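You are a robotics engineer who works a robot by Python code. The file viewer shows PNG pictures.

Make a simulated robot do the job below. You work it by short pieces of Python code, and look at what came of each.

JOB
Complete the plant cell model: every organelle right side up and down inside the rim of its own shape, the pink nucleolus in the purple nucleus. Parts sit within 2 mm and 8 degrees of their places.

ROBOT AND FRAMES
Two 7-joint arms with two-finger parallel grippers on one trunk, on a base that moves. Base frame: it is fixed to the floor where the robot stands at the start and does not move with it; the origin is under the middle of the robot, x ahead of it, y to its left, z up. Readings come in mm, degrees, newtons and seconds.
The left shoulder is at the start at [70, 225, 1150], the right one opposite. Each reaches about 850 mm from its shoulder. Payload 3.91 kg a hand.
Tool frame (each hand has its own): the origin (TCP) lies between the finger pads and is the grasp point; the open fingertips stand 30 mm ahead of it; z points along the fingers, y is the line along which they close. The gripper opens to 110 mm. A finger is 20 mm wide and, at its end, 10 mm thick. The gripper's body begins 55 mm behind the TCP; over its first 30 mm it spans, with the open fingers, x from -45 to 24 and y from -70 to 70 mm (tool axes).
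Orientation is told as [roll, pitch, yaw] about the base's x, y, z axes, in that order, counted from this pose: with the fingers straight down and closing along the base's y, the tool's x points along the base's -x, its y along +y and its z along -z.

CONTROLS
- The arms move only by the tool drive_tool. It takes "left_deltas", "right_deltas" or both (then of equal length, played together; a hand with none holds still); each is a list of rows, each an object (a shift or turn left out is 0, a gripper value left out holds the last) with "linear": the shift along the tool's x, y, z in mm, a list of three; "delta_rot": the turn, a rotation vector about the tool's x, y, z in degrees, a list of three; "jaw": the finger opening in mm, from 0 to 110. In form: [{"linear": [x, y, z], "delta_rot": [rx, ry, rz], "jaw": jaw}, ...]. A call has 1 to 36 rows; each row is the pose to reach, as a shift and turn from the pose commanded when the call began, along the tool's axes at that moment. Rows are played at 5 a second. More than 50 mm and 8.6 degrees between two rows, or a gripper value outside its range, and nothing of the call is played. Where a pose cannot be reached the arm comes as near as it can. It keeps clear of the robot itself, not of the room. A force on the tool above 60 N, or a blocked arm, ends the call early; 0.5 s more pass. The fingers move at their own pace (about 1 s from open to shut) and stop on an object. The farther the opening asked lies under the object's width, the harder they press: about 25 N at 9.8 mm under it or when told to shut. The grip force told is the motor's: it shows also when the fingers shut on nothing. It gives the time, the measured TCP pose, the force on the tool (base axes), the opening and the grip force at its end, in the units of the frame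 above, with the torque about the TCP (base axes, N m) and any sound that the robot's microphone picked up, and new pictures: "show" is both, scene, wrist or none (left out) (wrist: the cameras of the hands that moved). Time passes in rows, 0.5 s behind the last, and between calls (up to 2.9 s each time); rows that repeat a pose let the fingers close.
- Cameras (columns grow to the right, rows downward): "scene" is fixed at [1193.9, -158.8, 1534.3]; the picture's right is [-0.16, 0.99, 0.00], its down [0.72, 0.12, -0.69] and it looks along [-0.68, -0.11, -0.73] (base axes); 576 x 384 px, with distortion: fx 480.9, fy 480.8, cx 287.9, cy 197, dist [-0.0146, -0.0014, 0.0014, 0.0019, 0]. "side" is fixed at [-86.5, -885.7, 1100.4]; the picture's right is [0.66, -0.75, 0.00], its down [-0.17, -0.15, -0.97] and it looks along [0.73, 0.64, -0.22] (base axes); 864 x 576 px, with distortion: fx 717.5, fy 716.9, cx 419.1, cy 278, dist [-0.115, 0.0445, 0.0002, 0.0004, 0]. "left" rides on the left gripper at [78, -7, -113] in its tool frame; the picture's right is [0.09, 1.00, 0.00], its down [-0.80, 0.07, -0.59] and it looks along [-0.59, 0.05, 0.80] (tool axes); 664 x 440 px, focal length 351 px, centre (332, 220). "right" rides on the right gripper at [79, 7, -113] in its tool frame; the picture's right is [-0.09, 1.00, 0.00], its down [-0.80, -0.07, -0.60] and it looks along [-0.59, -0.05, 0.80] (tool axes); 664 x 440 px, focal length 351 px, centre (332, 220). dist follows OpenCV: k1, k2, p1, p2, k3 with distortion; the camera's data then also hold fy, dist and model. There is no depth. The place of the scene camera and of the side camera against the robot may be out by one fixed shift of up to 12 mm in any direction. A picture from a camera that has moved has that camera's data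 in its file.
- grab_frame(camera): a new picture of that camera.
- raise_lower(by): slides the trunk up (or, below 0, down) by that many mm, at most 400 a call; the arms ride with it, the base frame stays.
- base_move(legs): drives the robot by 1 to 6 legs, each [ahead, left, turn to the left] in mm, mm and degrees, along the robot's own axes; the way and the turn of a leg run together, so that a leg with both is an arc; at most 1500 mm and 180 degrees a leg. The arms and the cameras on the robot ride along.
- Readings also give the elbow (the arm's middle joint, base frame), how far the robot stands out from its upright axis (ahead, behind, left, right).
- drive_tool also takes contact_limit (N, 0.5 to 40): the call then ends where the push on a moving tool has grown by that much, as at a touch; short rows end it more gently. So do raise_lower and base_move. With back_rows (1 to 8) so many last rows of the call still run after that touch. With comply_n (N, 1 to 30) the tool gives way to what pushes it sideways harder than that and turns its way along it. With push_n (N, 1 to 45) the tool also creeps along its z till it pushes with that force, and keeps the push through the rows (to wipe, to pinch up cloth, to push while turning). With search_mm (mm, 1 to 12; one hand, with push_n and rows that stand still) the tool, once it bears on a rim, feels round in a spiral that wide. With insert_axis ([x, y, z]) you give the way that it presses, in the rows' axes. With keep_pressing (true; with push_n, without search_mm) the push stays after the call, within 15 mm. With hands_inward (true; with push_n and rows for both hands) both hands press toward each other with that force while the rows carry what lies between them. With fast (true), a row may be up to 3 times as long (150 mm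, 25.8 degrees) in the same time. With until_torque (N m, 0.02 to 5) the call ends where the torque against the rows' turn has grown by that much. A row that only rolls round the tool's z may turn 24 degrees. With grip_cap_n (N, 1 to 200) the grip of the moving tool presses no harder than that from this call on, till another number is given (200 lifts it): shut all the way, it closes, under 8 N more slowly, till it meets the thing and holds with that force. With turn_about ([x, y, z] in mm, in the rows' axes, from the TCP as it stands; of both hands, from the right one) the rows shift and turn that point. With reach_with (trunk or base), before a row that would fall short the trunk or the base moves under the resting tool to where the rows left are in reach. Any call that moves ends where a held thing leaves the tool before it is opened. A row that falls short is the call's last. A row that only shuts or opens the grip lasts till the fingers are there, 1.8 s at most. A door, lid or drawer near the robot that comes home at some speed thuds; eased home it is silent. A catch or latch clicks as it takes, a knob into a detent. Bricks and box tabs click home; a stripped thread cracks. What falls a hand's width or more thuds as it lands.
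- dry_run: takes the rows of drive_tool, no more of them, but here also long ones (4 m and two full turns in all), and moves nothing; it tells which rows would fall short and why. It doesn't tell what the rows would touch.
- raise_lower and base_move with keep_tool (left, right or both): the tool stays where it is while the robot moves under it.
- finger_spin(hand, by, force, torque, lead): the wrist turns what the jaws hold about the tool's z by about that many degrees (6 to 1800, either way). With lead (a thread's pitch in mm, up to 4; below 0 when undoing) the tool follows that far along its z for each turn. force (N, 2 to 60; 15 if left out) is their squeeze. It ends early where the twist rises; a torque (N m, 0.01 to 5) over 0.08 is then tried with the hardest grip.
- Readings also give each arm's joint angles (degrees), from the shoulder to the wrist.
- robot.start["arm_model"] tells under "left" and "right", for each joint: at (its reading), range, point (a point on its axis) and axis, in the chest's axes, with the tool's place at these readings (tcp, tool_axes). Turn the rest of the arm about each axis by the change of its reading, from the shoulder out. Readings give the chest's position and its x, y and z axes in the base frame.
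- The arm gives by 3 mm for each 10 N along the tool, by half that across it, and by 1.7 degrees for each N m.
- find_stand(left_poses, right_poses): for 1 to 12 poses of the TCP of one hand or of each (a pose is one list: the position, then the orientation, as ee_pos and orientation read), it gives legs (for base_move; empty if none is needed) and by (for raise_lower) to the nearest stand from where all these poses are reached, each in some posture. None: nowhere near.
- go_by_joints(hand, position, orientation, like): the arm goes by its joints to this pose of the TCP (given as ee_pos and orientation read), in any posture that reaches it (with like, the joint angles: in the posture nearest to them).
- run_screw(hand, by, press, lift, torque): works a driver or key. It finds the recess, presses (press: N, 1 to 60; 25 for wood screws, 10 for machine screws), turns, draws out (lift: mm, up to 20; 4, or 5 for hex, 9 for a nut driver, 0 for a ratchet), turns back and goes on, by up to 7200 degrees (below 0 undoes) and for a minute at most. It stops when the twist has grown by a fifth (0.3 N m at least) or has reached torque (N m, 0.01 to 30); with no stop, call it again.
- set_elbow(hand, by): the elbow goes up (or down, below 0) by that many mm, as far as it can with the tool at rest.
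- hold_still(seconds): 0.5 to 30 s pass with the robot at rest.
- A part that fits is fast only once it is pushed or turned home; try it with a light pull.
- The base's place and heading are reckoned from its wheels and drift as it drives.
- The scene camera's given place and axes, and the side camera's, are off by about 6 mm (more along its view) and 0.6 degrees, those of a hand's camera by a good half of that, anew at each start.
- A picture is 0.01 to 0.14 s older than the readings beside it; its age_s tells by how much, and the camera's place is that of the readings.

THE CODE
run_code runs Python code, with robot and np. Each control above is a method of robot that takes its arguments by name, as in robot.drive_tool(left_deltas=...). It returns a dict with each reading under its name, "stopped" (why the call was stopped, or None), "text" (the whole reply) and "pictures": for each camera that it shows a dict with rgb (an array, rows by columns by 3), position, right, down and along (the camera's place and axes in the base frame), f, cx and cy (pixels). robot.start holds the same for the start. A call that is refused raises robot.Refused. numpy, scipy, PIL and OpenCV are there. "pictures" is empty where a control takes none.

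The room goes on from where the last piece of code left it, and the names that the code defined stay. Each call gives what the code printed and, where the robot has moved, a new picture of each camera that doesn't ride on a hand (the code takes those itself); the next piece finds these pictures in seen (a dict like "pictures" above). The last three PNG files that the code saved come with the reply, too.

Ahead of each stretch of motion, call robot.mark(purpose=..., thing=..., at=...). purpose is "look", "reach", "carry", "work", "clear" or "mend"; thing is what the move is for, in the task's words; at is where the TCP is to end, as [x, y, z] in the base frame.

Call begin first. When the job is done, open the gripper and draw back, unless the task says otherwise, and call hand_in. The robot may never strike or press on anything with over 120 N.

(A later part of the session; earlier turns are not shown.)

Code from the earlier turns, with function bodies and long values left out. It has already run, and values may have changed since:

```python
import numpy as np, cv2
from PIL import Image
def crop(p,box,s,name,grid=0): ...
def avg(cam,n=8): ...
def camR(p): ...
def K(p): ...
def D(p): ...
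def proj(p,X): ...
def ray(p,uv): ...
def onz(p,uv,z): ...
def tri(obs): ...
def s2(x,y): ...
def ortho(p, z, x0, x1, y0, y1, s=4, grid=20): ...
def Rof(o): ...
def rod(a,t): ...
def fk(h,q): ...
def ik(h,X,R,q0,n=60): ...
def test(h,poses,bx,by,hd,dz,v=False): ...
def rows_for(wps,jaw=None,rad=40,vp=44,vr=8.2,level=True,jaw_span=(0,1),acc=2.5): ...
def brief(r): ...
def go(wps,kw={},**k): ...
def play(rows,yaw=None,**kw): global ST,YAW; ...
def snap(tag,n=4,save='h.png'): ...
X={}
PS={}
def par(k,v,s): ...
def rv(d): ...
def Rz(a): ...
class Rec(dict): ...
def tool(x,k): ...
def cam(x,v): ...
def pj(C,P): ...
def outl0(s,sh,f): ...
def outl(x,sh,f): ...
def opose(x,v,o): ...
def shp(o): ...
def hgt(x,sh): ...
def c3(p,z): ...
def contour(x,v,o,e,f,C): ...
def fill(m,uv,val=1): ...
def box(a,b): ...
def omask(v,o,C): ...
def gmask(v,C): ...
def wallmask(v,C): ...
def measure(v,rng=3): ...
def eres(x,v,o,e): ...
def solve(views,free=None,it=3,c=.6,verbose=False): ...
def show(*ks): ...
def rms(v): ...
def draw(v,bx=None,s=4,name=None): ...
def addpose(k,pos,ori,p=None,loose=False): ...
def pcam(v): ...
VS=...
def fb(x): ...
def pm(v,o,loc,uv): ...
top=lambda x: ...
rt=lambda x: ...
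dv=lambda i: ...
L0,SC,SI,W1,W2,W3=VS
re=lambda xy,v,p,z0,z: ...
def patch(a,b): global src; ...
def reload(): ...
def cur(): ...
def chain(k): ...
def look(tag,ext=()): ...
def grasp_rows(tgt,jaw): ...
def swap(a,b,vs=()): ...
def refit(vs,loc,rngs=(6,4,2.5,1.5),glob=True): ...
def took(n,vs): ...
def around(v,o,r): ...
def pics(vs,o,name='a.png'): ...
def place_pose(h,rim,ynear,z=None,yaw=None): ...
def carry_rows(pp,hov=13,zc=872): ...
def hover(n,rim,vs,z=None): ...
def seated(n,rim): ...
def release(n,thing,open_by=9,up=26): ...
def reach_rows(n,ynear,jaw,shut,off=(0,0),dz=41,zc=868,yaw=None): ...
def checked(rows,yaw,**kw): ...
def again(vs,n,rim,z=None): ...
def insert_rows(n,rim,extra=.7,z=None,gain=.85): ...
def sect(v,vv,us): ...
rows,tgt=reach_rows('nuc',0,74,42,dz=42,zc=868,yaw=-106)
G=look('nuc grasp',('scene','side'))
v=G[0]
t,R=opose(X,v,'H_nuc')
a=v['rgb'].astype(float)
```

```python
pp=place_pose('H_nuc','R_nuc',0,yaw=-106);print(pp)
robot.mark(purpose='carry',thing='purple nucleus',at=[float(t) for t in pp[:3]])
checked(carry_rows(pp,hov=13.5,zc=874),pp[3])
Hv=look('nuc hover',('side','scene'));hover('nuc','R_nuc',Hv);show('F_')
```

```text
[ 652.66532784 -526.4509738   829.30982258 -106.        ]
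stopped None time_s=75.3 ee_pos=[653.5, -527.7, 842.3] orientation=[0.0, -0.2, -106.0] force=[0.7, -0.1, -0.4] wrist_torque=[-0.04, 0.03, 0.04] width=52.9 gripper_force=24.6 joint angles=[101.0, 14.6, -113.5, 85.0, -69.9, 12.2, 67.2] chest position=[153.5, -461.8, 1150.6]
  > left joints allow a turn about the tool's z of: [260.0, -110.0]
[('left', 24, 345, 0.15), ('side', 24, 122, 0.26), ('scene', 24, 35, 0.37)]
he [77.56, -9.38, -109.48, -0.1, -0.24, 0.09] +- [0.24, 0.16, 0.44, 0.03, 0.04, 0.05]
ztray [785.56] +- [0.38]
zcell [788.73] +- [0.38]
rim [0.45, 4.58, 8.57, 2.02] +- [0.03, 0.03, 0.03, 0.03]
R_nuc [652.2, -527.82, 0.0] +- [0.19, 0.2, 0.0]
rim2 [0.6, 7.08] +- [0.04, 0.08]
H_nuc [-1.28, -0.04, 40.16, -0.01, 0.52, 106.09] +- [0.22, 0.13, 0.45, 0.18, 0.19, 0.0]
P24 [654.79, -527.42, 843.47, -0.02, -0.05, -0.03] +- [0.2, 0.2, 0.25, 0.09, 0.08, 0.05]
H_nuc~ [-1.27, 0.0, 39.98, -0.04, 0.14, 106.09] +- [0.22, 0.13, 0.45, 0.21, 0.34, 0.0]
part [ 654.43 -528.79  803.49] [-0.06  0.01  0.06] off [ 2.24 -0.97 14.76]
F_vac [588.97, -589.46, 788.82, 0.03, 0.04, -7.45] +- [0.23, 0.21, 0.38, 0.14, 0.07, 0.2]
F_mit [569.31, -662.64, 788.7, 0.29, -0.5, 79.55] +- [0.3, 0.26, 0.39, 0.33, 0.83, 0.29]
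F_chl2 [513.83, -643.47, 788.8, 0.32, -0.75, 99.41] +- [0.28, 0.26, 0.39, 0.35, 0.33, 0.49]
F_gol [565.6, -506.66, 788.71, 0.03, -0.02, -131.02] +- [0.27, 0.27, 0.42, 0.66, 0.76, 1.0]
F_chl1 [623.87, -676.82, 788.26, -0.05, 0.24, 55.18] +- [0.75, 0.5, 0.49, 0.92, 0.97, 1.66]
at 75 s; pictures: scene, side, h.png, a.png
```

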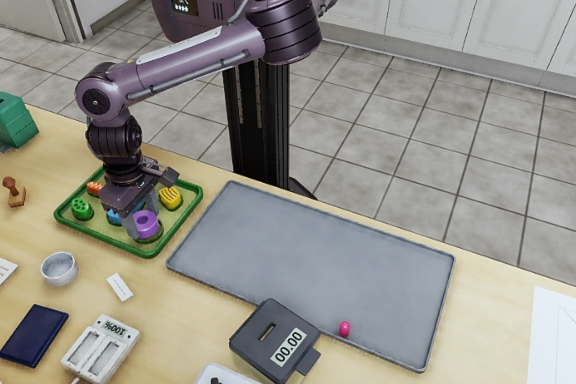

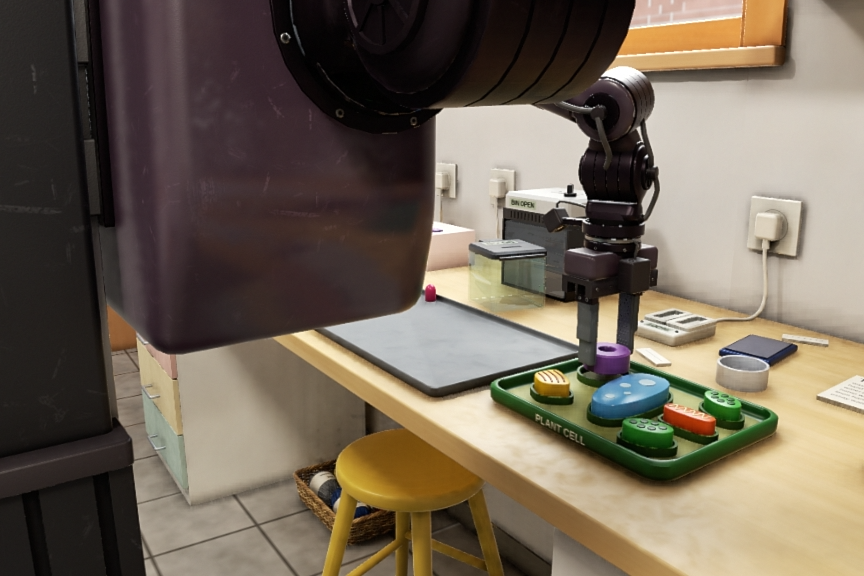

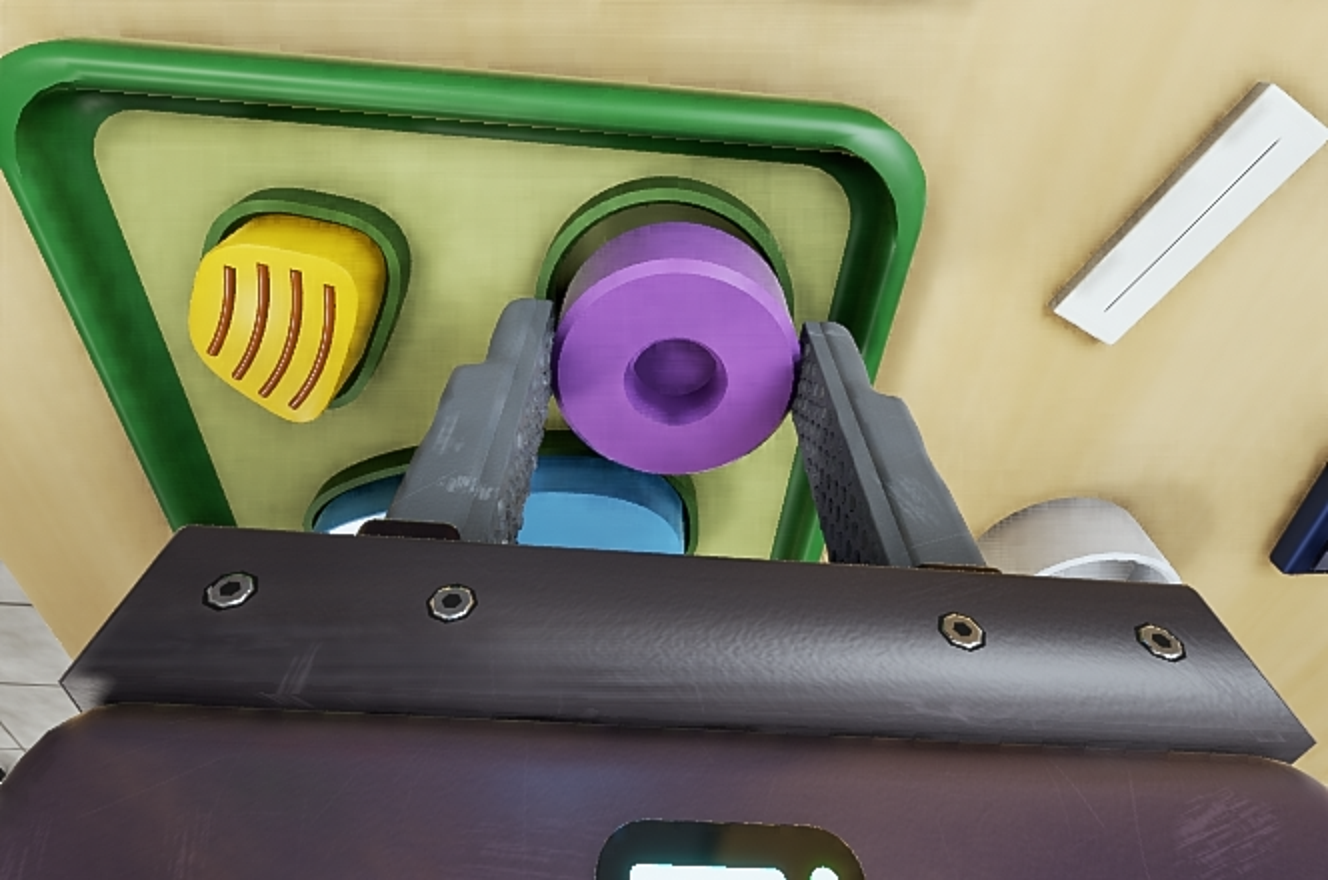

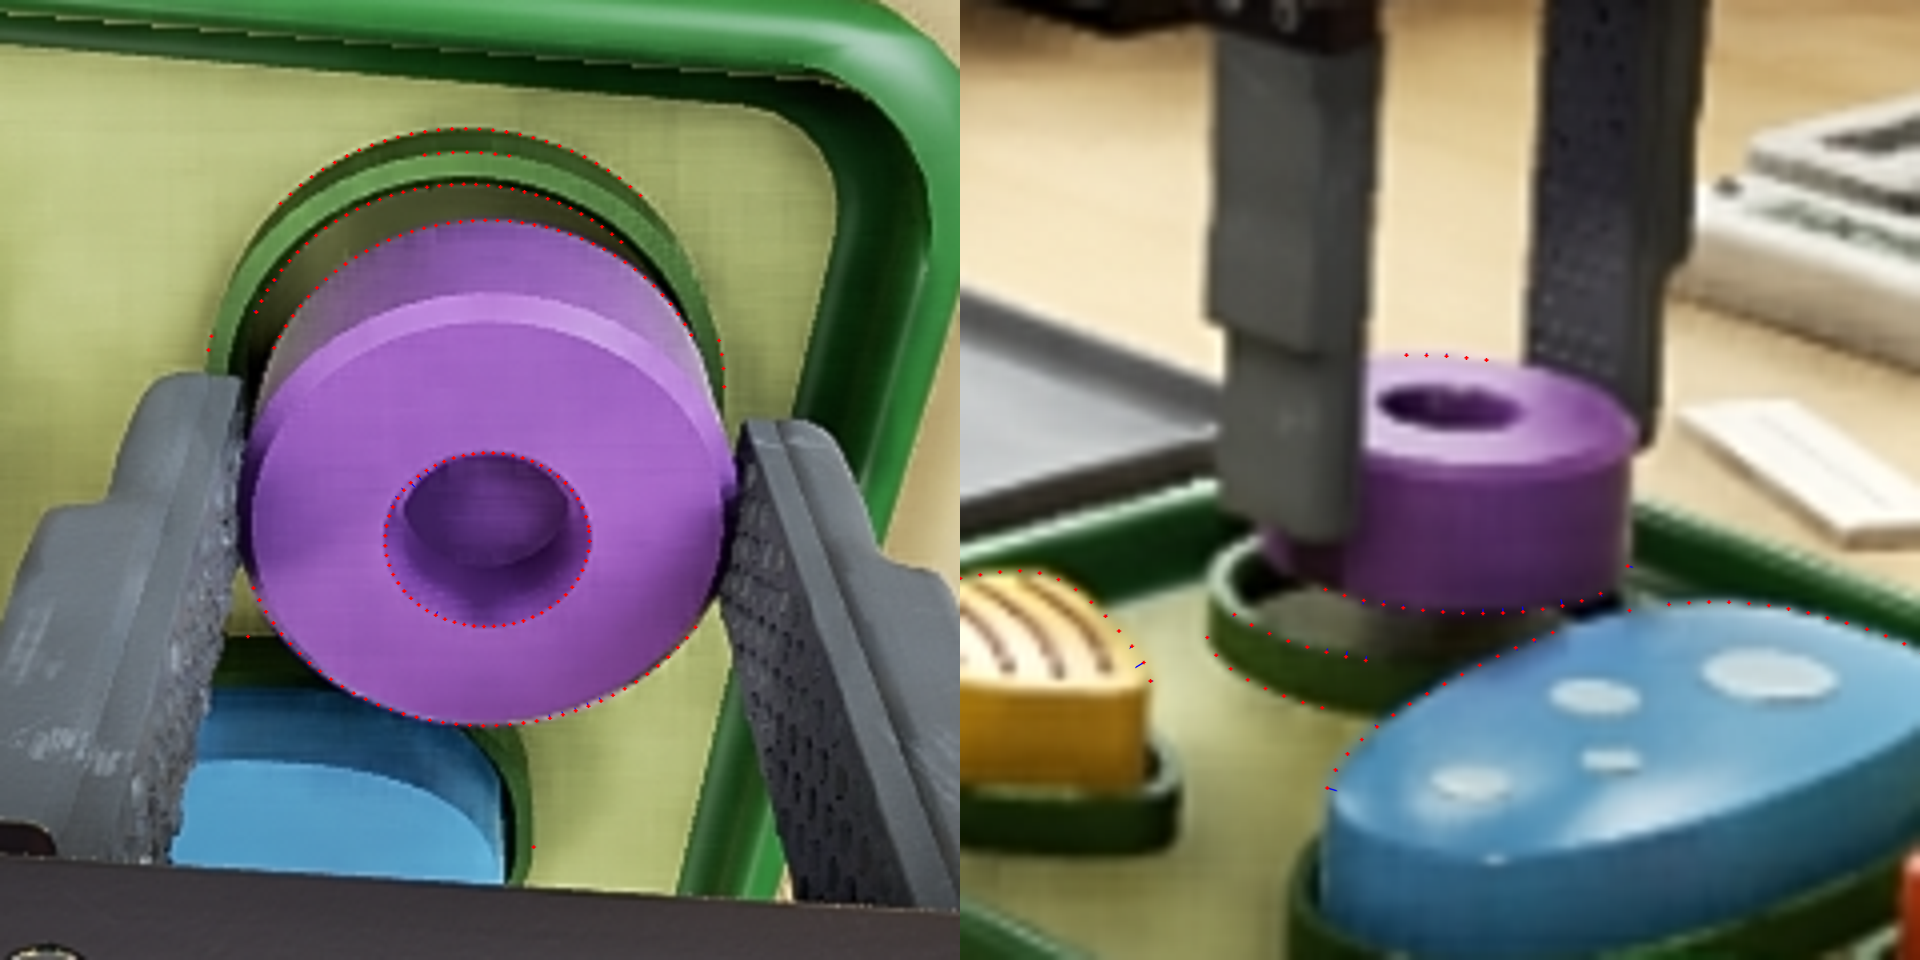

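```python
play(insert_rows('nuc','R_nuc',gain=.95,extra=.6),contact_limit=6);Iv=seated('nuc','R_nuc')
```

```text
target [ 652.55 -526.6   828.71 -106.03] down 15.350732061489316
stopped None time_s=76.8 ee_pos=[651.9, -527.7, 829.2] orientation=[0.3, 0.5, -106.1] force=[1.3, 1.7, 4.5] wrist_torque=[-0.06, 0.07, -0.04] width=52.9 gripper_force=25.0 joint angles=[100.3, 13.7, -115.4, 84.9, -68.3, 11.3, 68.0] chest position=[153.0, -461.8, 1151.1]
  > left joints allow a turn about the tool's z of: [260.0, -110.0]
[('left', 25, 274, 0.21), ('side', 25, 79, 0.28)]
H_nuc~ [-1.27, 0.0, 39.98, -0.04, 0.14, 106.09] +- [0.22, 0.13, 0.45, 0.21, 0.34, 0.0]
P25 [652.01, -526.87, 829.05, -0.23, 0.3, 0.01] +- [0.08, 0.06, 0.14, 0.05, 0.05, 0.04]
H_nuc~~ [-0.97, -0.07, 39.67, -0.13, 0.44, 106.09] +- [0.3, 0.09, 0.33, 0.24, 0.34, 0.0]
part [ 651.75 -527.68  789.38] [ 0.63 -0.12 -0.01] off [-0.44  0.14  0.65]
at 77 s; pictures: scene, side, h.png, a.png
```

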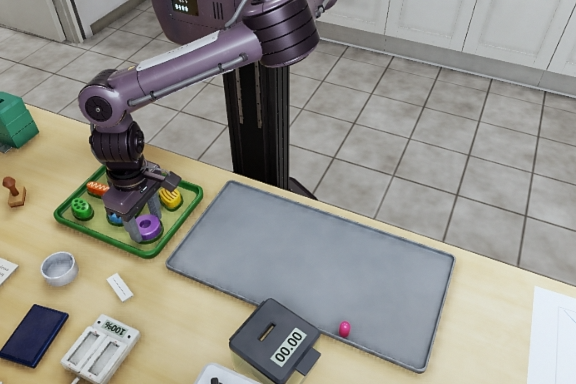

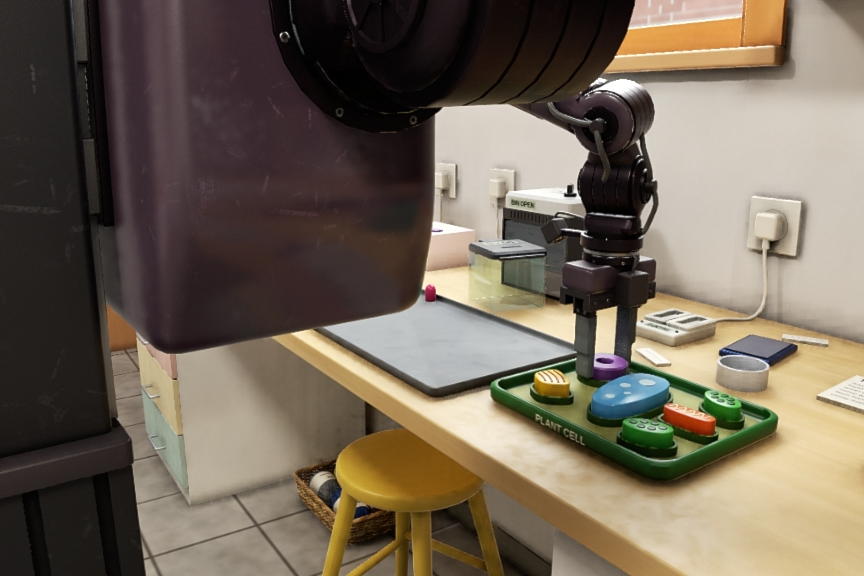

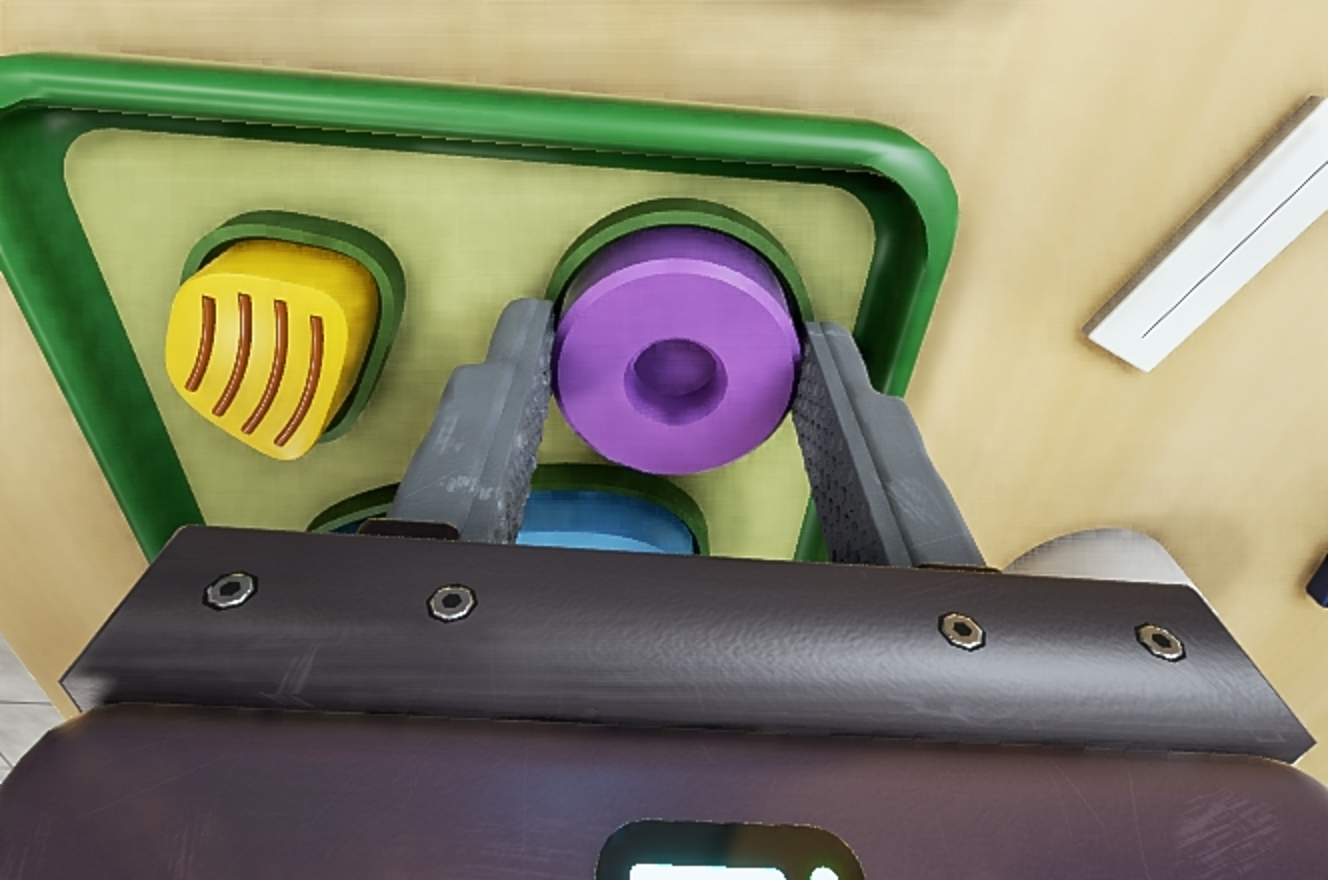

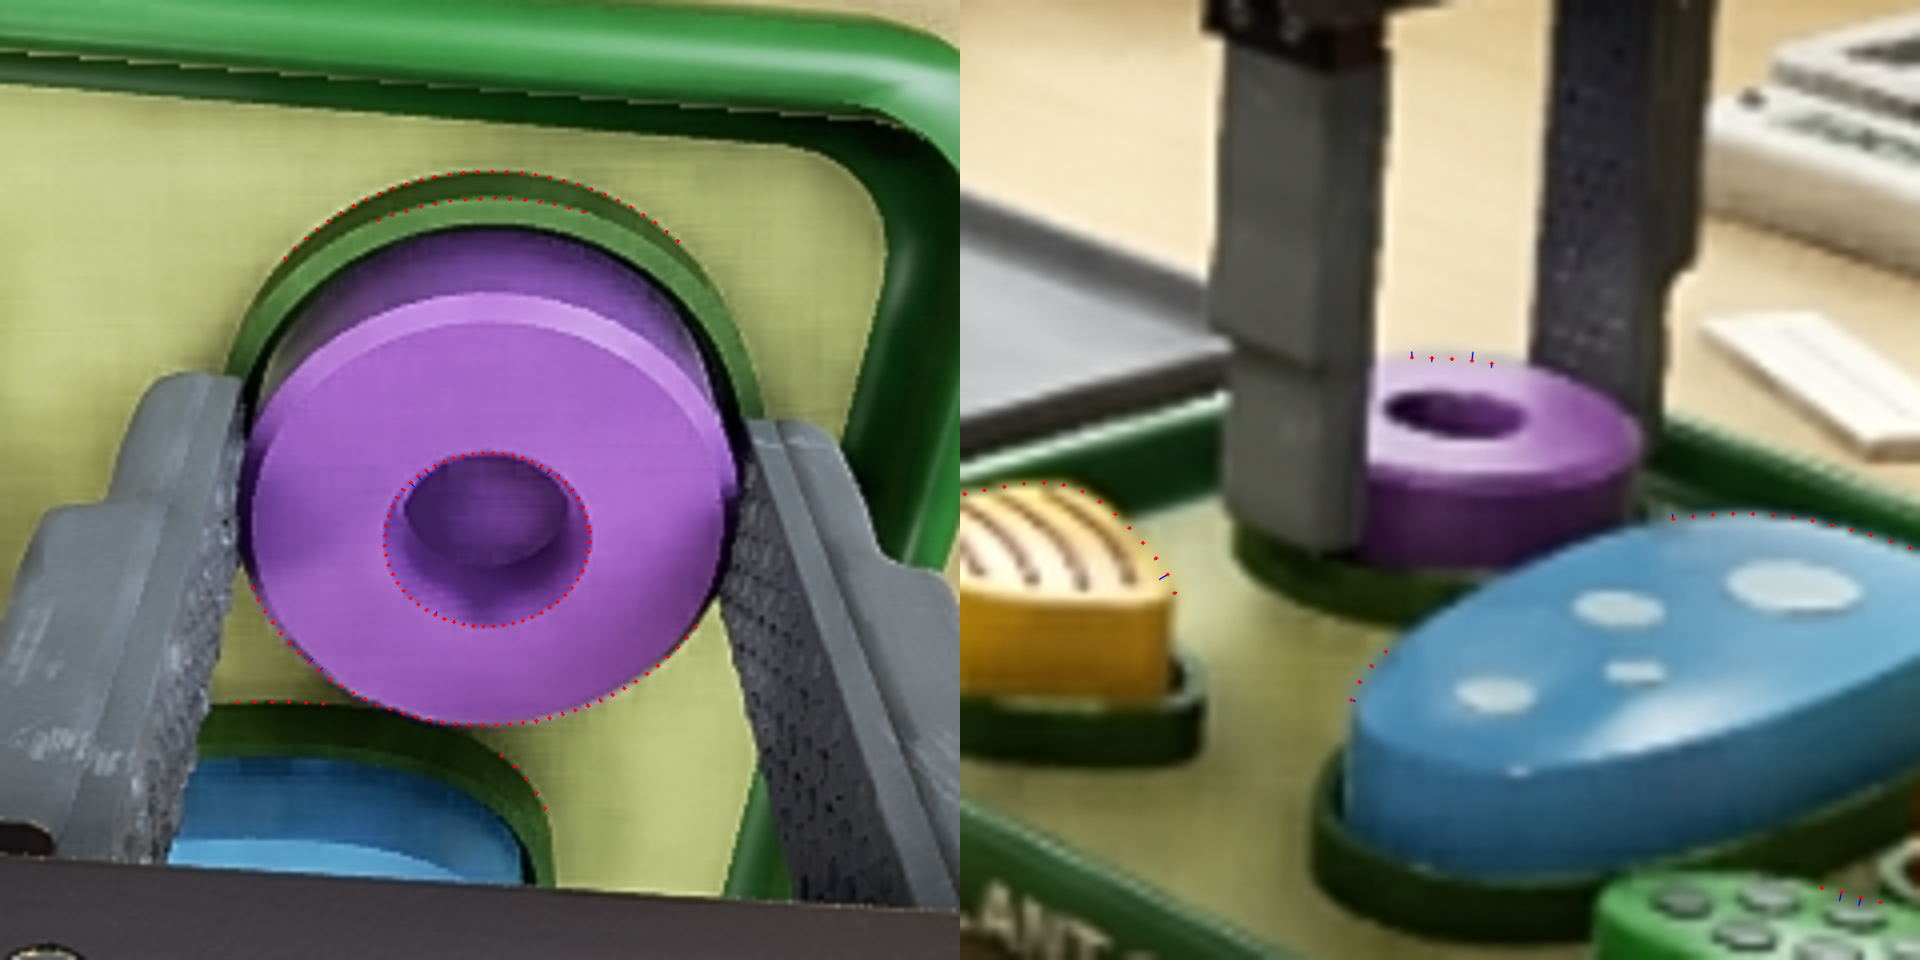

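```python
a,b=pcam(SC),pcam(SI)
print('box',[tri([(a,s2(*u)),(b,w)])[0].round() for u,w in [((960,676),(493,253)),((1160,805),(469,244)),((800,840),(546,250))]])
release('nuc','purple nucleus',open_by=8)
p0,o,y0=cur();q=X['T_nol'];zg=X['ztray'][0]+42.3
robot.mark(purpose='reach',thing='pink nucleolus',at=[float(q[0]),float(q[1]),float(zg)])
rows=rows_for([[p0[0]+7,p0[1]+25,870,y0+4],[738,-250,876,-57],[q[0]-1.5,q[1],872,-38],[q[0]-1.5,q[1],zg+24,-38]],jaw=36,rad=60,acc=3)
checked(rows,-38)
N=look('nol above',('scene','side'));refit(N,[],rngs=(8,5,2.5,1.5));show('T_nol','P%d'%N[0]['k'],'F_nuc','Snol','hnol');pics(N,'T_nol')
```

```text
box [array([ 817., -249.,  880.]), array([ 858., -168.,  879.]), array([ 894., -295.,  880.])]
stopped None time_s=79.6 ee_pos=[653.0, -526.9, 852.3] orientation=[0.4, 0.3, -105.6] force=[0.5, 0.3, 1.1] wrist_torque=[0.01, 0.0, 0.0] width=60.9 gripper_force=0.1 joint angles=[102.5, 14.9, -113.6, 86.2, -70.4, 12.8, 68.4] chest position=[153.2, -462.2, 1151.0]
  > left joints allow a turn about the tool's z of: [260.0, -110.0]
stopped None time_s=83.5 ee_pos=[804.9, -128.3, 850.5] orientation=[-0.3, 0.4, -38.1] force=[0.0, 0.3, -0.1] wrist_torque=[0.0, 0.01, 0.01] width=35.9 gripper_force=0.1 joint angles=[100.4, 47.8, -121.5, 54.2, -74.6, 19.7, 71.8] chest position=[151.4, -460.2, 1149.8]
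  > left joints allow a turn about the tool's z of: [250.0, -100.0]
[('left', 27, 42, 0.33), ('scene', 27, 111, 0.21), ('side', 27, 95, 0.3)]
hnol [27.98] +- [0.25]
Snol [8.85] +- [0.09]
T_nol [804.68, -128.38, 0.0] +- [0.34, 0.34, 0.0]
F_nuc [651.96, -527.61, 789.12, 0.22, 0.16, -0.01] +- [0.54, 0.55, 0.5, 0.89, 0.91, 0.0]
P27 [804.29, -128.35, 850.43, -0.07, -0.03, 0.01] +- [0.4, 0.35, 0.6, 0.1, 0.1, 0.11]
at 83 s; pictures: scene, side, h.png, a.png
```

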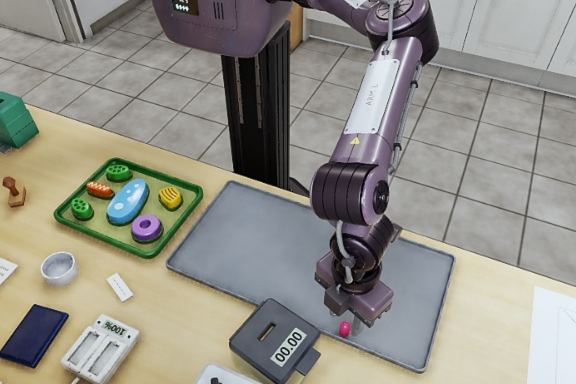

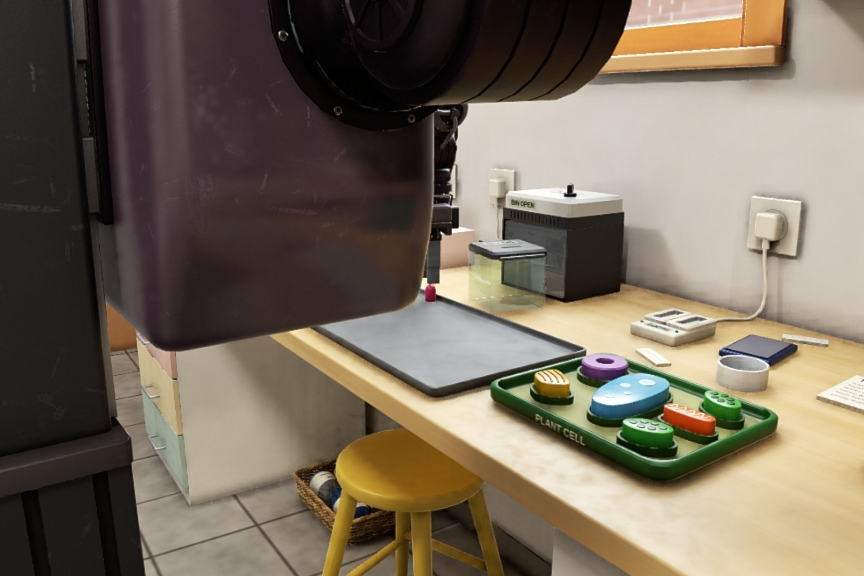

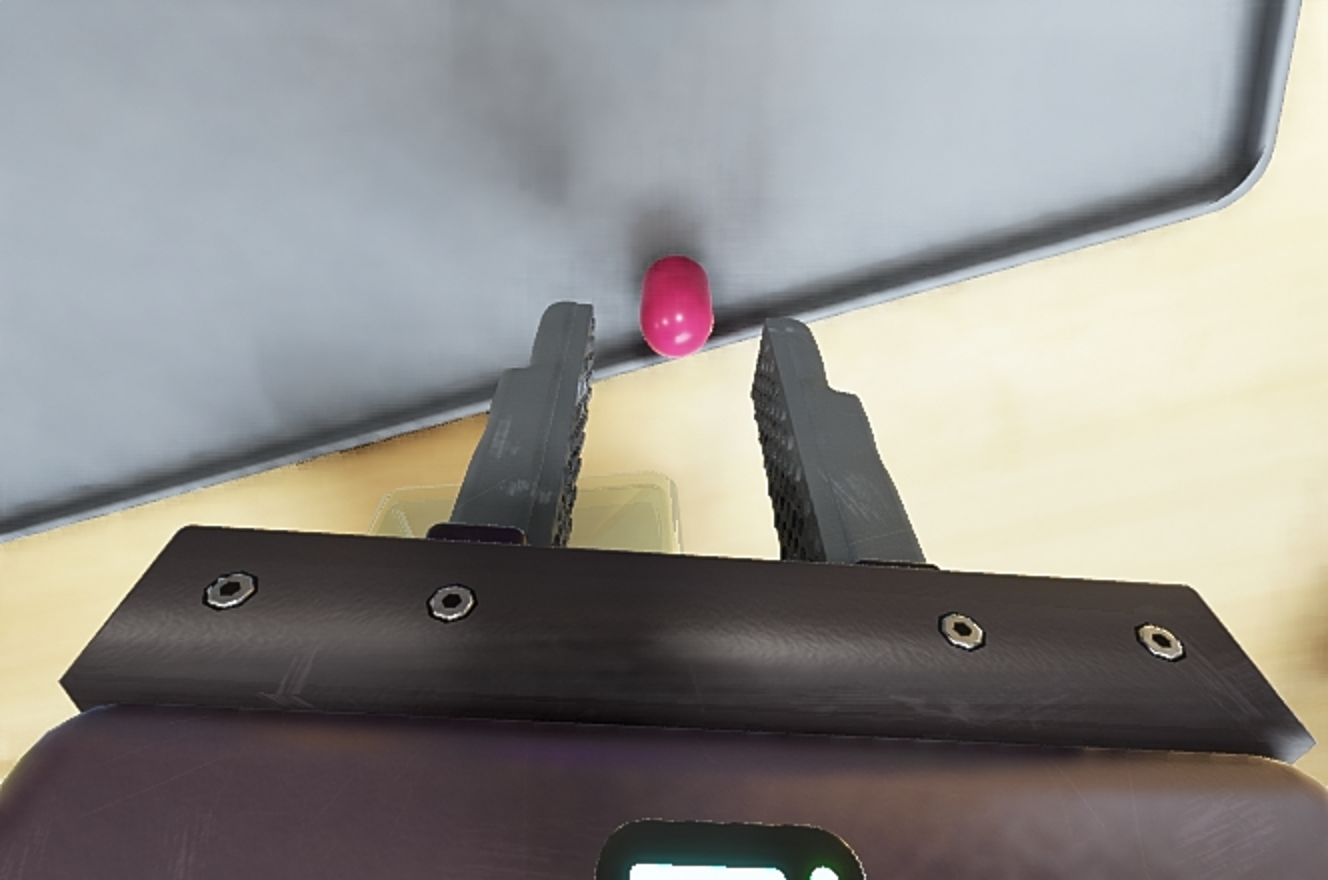

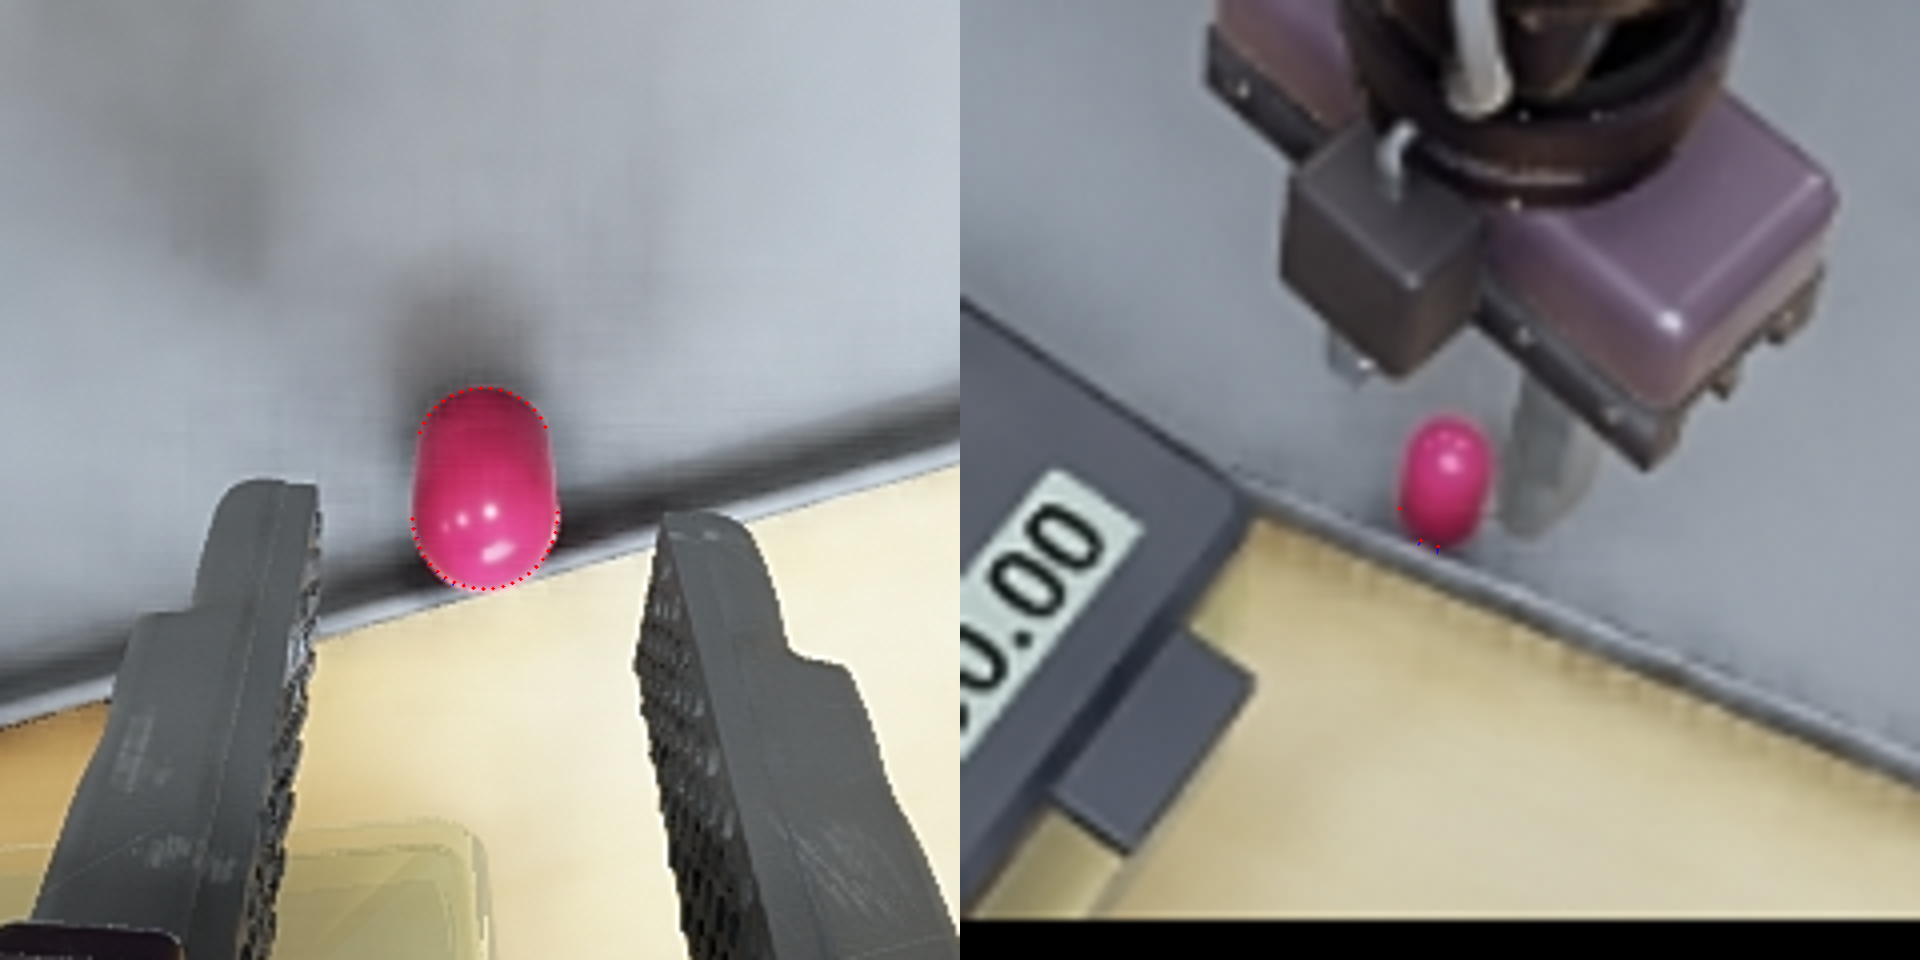

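```python
q=X['T_nol'];tgt=[q[0],q[1],X['ztray'][0]+42.3,-38]
checked(grasp_rows(tgt,8),-38)
G=look('nol grasp',('scene',));took('nol',G);pics(G,'H_nol')
```

```text
stopped None time_s=85.1 ee_pos=[805.1, -128.8, 827.5] orientation=[-0.1, 0.1, -38.1] force=[0.3, 0.1, -0.2] wrist_torque=[0.01, -0.01, 0.02] width=16.9 gripper_force=22.0 joint angles=[97.4, 47.5, -120.9, 53.6, -71.9, 19.0, 72.6] chest position=[151.4, -460.1, 1149.8]
  > left joints allow a turn about the tool's z of: [250.0, -110.0]
[('left', 28, 31, 0.19), ('scene', 28, 108, 0.22)]
he [77.57, -9.37, -109.53, -0.1, -0.24, 0.09] +- [0.23, 0.16, 0.42, 0.03, 0.04, 0.05]
ztray [785.61] +- [0.36]
zcell [788.79] +- [0.36]
T_nol [804.67, -128.44, 0.0] +- [0.32, 0.32, 0.0]
P28 [804.83, -128.76, 827.99, 0.02, -0.11, 0.07] +- [0.42, 0.41, 0.46, 0.08, 0.08, 0.08]
H_nol [0.68, 0.07, 42.39, 0.02, -0.02, 38.02] +- [0.33, 0.18, 0.58, 0.21, 0.21, 0.0]
at 85 s; pictures: scene, side, h.png, a.png
```

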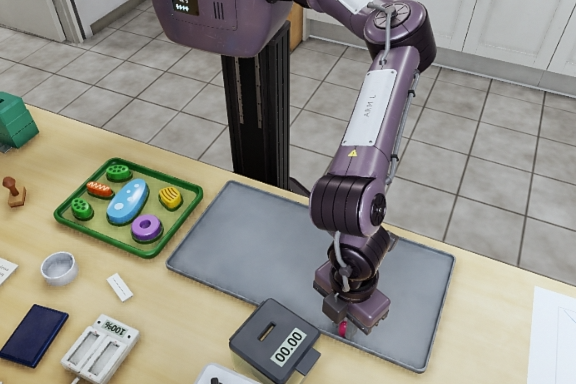

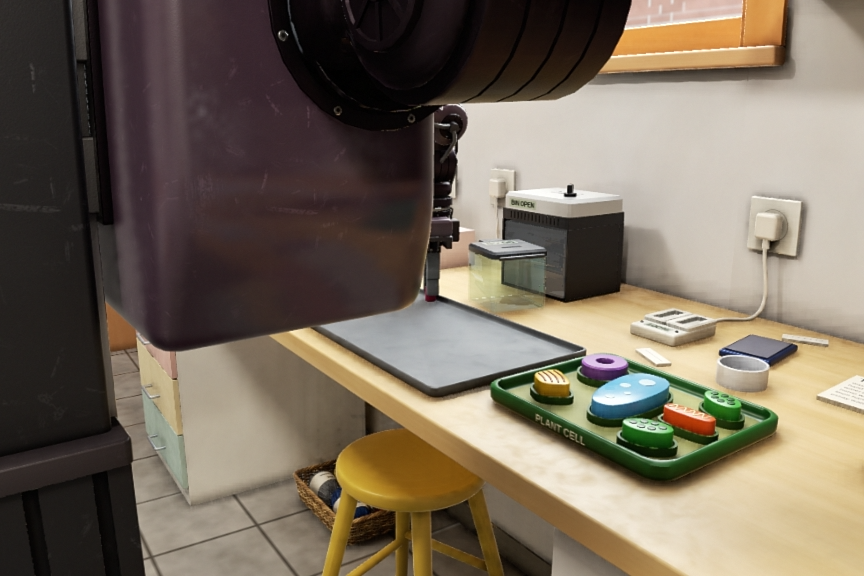

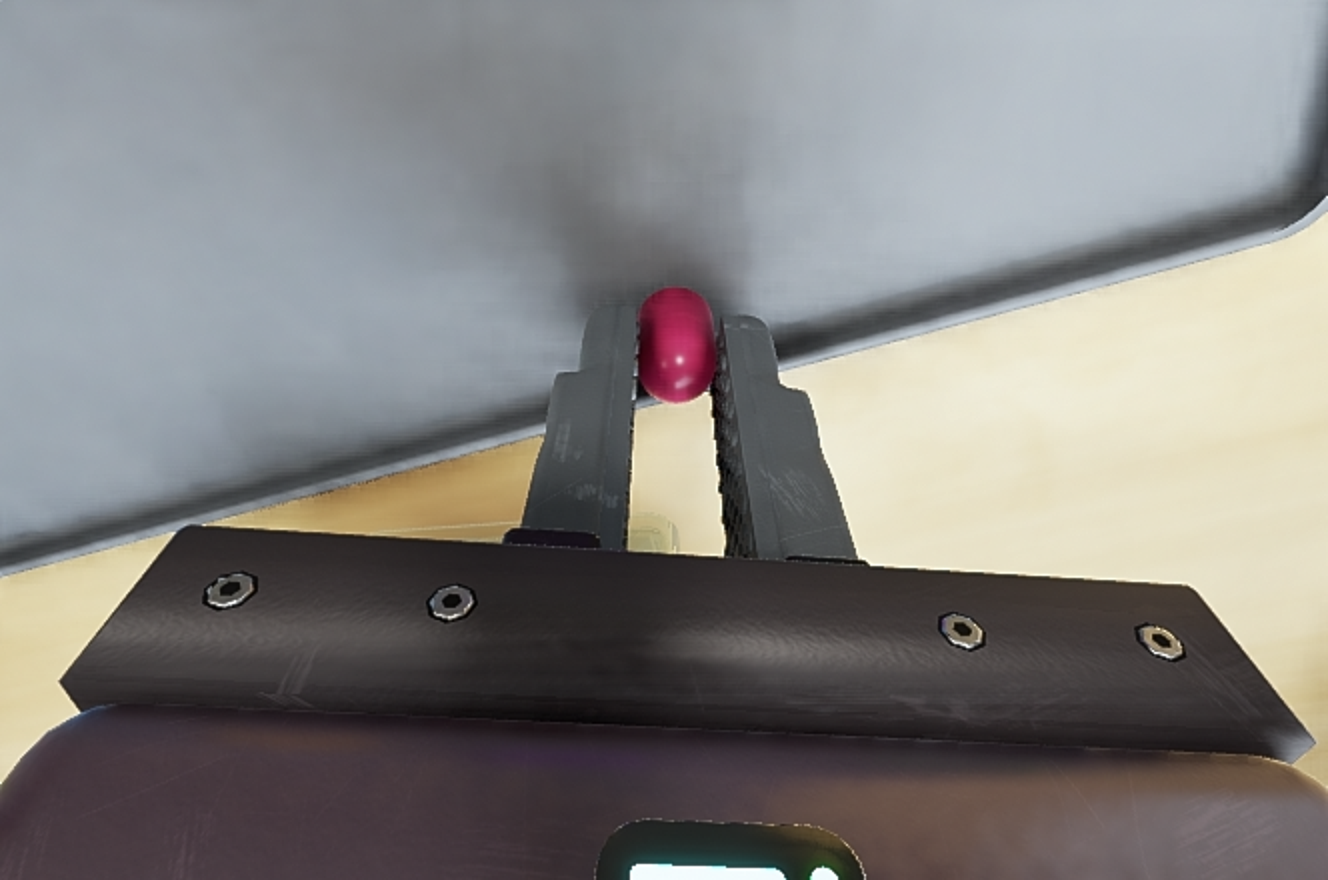

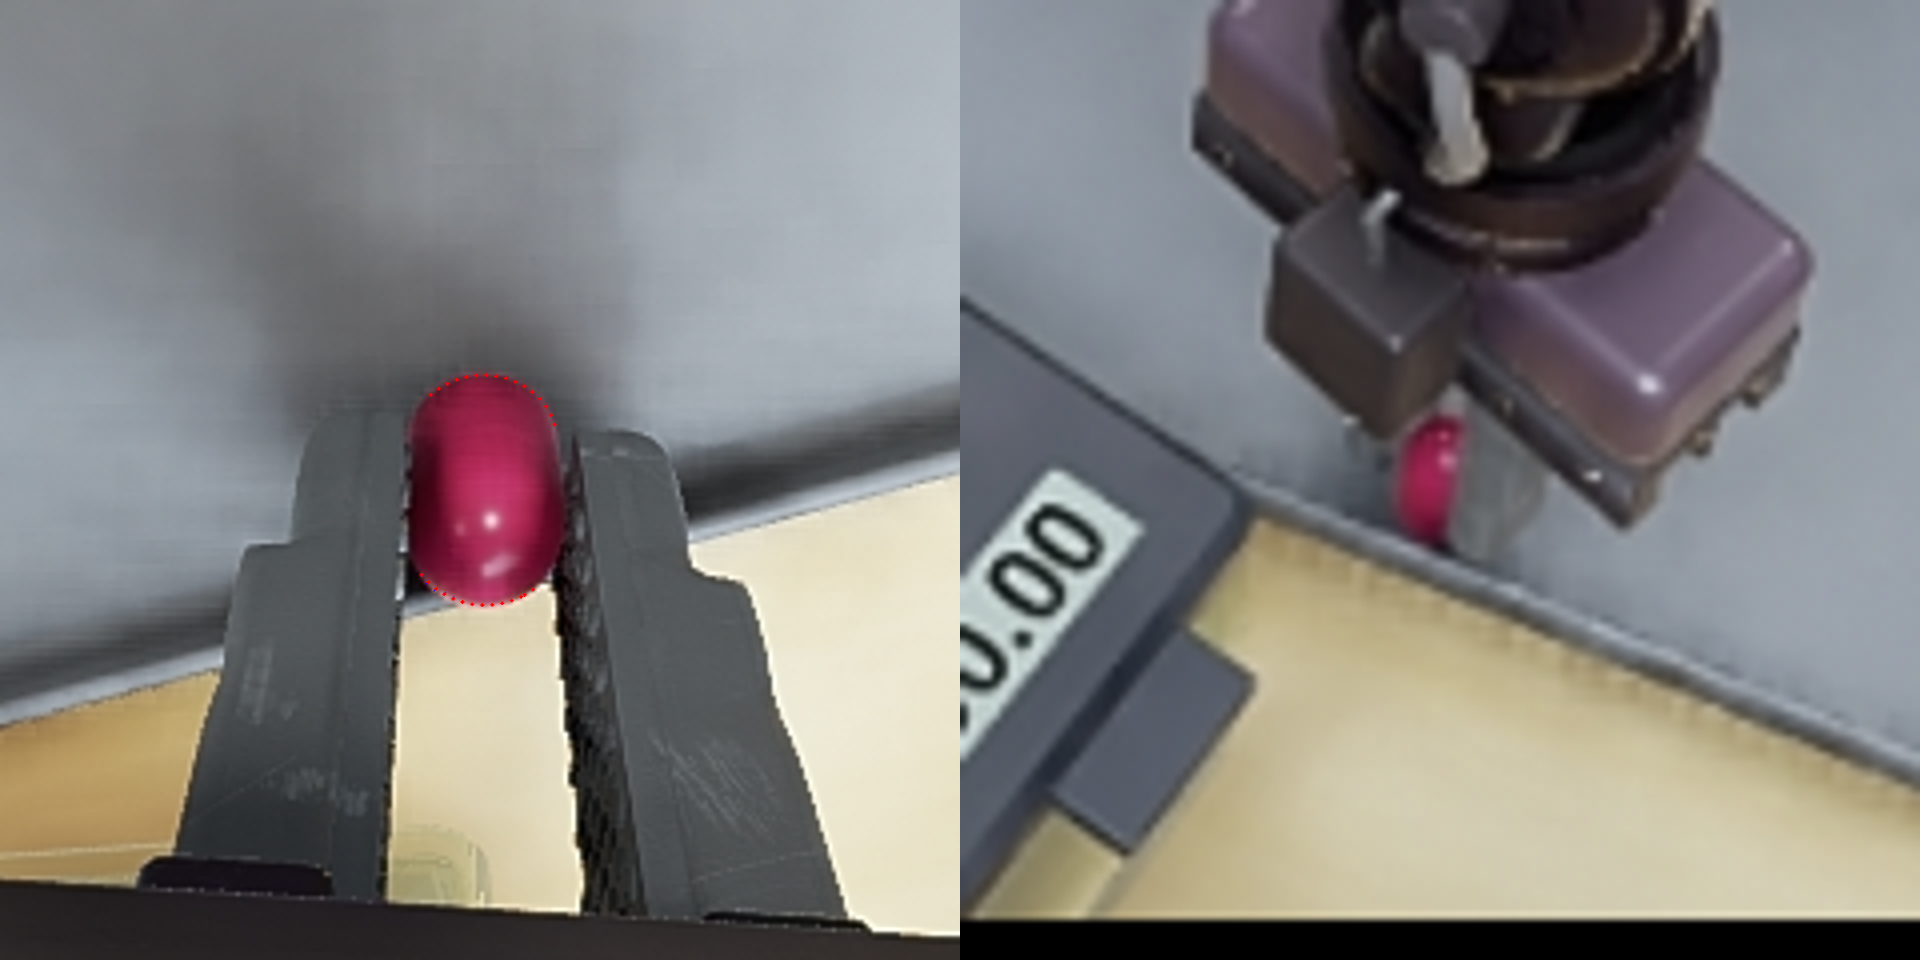

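```python
ZS=X['zcell'][0]+hgt(X,'nuc')-10
pp=place_pose('H_nol','F_nuc',0,z=ZS,yaw=-100);print(pp);p0,o,y0=cur()
robot.mark(purpose='carry',thing='pink nucleolus',at=[float(t) for t in pp[:3]])
rows=rows_for([[p0[0]-3,p0[1],872,y0],[738,-250,886,-58],[pp[0],pp[1],890,pp[3]],[pp[0],pp[1],pp[2]+15.5,pp[3]]],rad=50)
checked(rows,pp[3])
Hv=look('nol hover',('side','scene'));hover('nol','F_nuc',Hv);show('F_')
```

```text
[ 651.78751914 -528.3784424   843.61436701 -100.        ]
stopped None time_s=88.9 ee_pos=[650.4, -527.2, 859.9] orientation=[-0.1, 0.1, -100.3] force=[-0.3, -0.8, -0.2] wrist_torque=[0.0, -0.01, -0.03] width=16.9 gripper_force=22.4 joint angles=[104.5, 14.3, -115.3, 87.0, -69.1, 15.0, 74.9] chest position=[150.9, -462.7, 1151.7]
  > left joints allow a turn about the tool's z of: [260.0, -100.0]
[('left', 29, 306, 0.13), ('side', 29, 90, 0.3), ('scene', 29, 9, 0.25)]
he [77.56, -9.38, -109.52, -0.1, -0.23, 0.08] +- [0.23, 0.15, 0.42, 0.03, 0.04, 0.04]
ztray [785.59] +- [0.35]
zcell [788.76] +- [0.36]
rim [0.45, 4.58, 8.57, 2.02] +- [0.03, 0.03, 0.03, 0.03]
rim2 [0.6, 7.08] +- [0.04, 0.08]
F_nuc [652.03, -527.7, 789.14, 0.41, 0.16, -0.01] +- [0.27, 0.35, 0.44, 0.7, 0.6, 0.0]
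H_nol [0.59, 0.09, 42.57, 0.01, -0.01, 38.02] +- [0.29, 0.16, 0.52, 0.2, 0.2, 0.0]
P29 [650.83, -527.67, 859.97, -0.02, -0.07, 0.04] +- [0.19, 0.19, 0.22, 0.08, 0.08, 0.05]
H_nol~ [0.73, 0.08, 42.59, 0.01, 0.07, 38.02] +- [0.3, 0.16, 0.54, 0.25, 0.59, 0.0]
part [ 651.04 -526.89  817.37] [  0.09   0.14 -62.24] off [-0.99  0.81 28.61]
F_vac [588.98, -589.5, 788.86, 0.04, 0.04, -7.44] +- [0.22, 0.2, 0.36, 0.13, 0.07, 0.2]
F_mit [569.34, -662.66, 788.72, 0.29, -0.57, 79.54] +- [0.29, 0.25, 0.36, 0.32, 0.82, 0.29]
F_chl2 [513.83, -643.5, 788.83, 0.29, -0.56, 99.45] +- [0.27, 0.25, 0.37, 0.35, 0.33, 0.48]
F_gol [565.68, -506.69, 788.74, -0.03, 0.0, -130.88] +- [0.23, 0.23, 0.39, 0.5, 0.62, 0.89]
F_chl1 [623.55, -676.99, 788.36, -0.07, 0.48, 55.77] +- [0.56, 0.39, 0.42, 0.84, 0.95, 1.37]
F_nuc [652.03, -527.7, 789.14, 0.41, 0.16, -0.01] +- [0.27, 0.35, 0.44, 0.7, 0.6, 0.0]
at 89 s; pictures: scene, side, h.png, a.png
```

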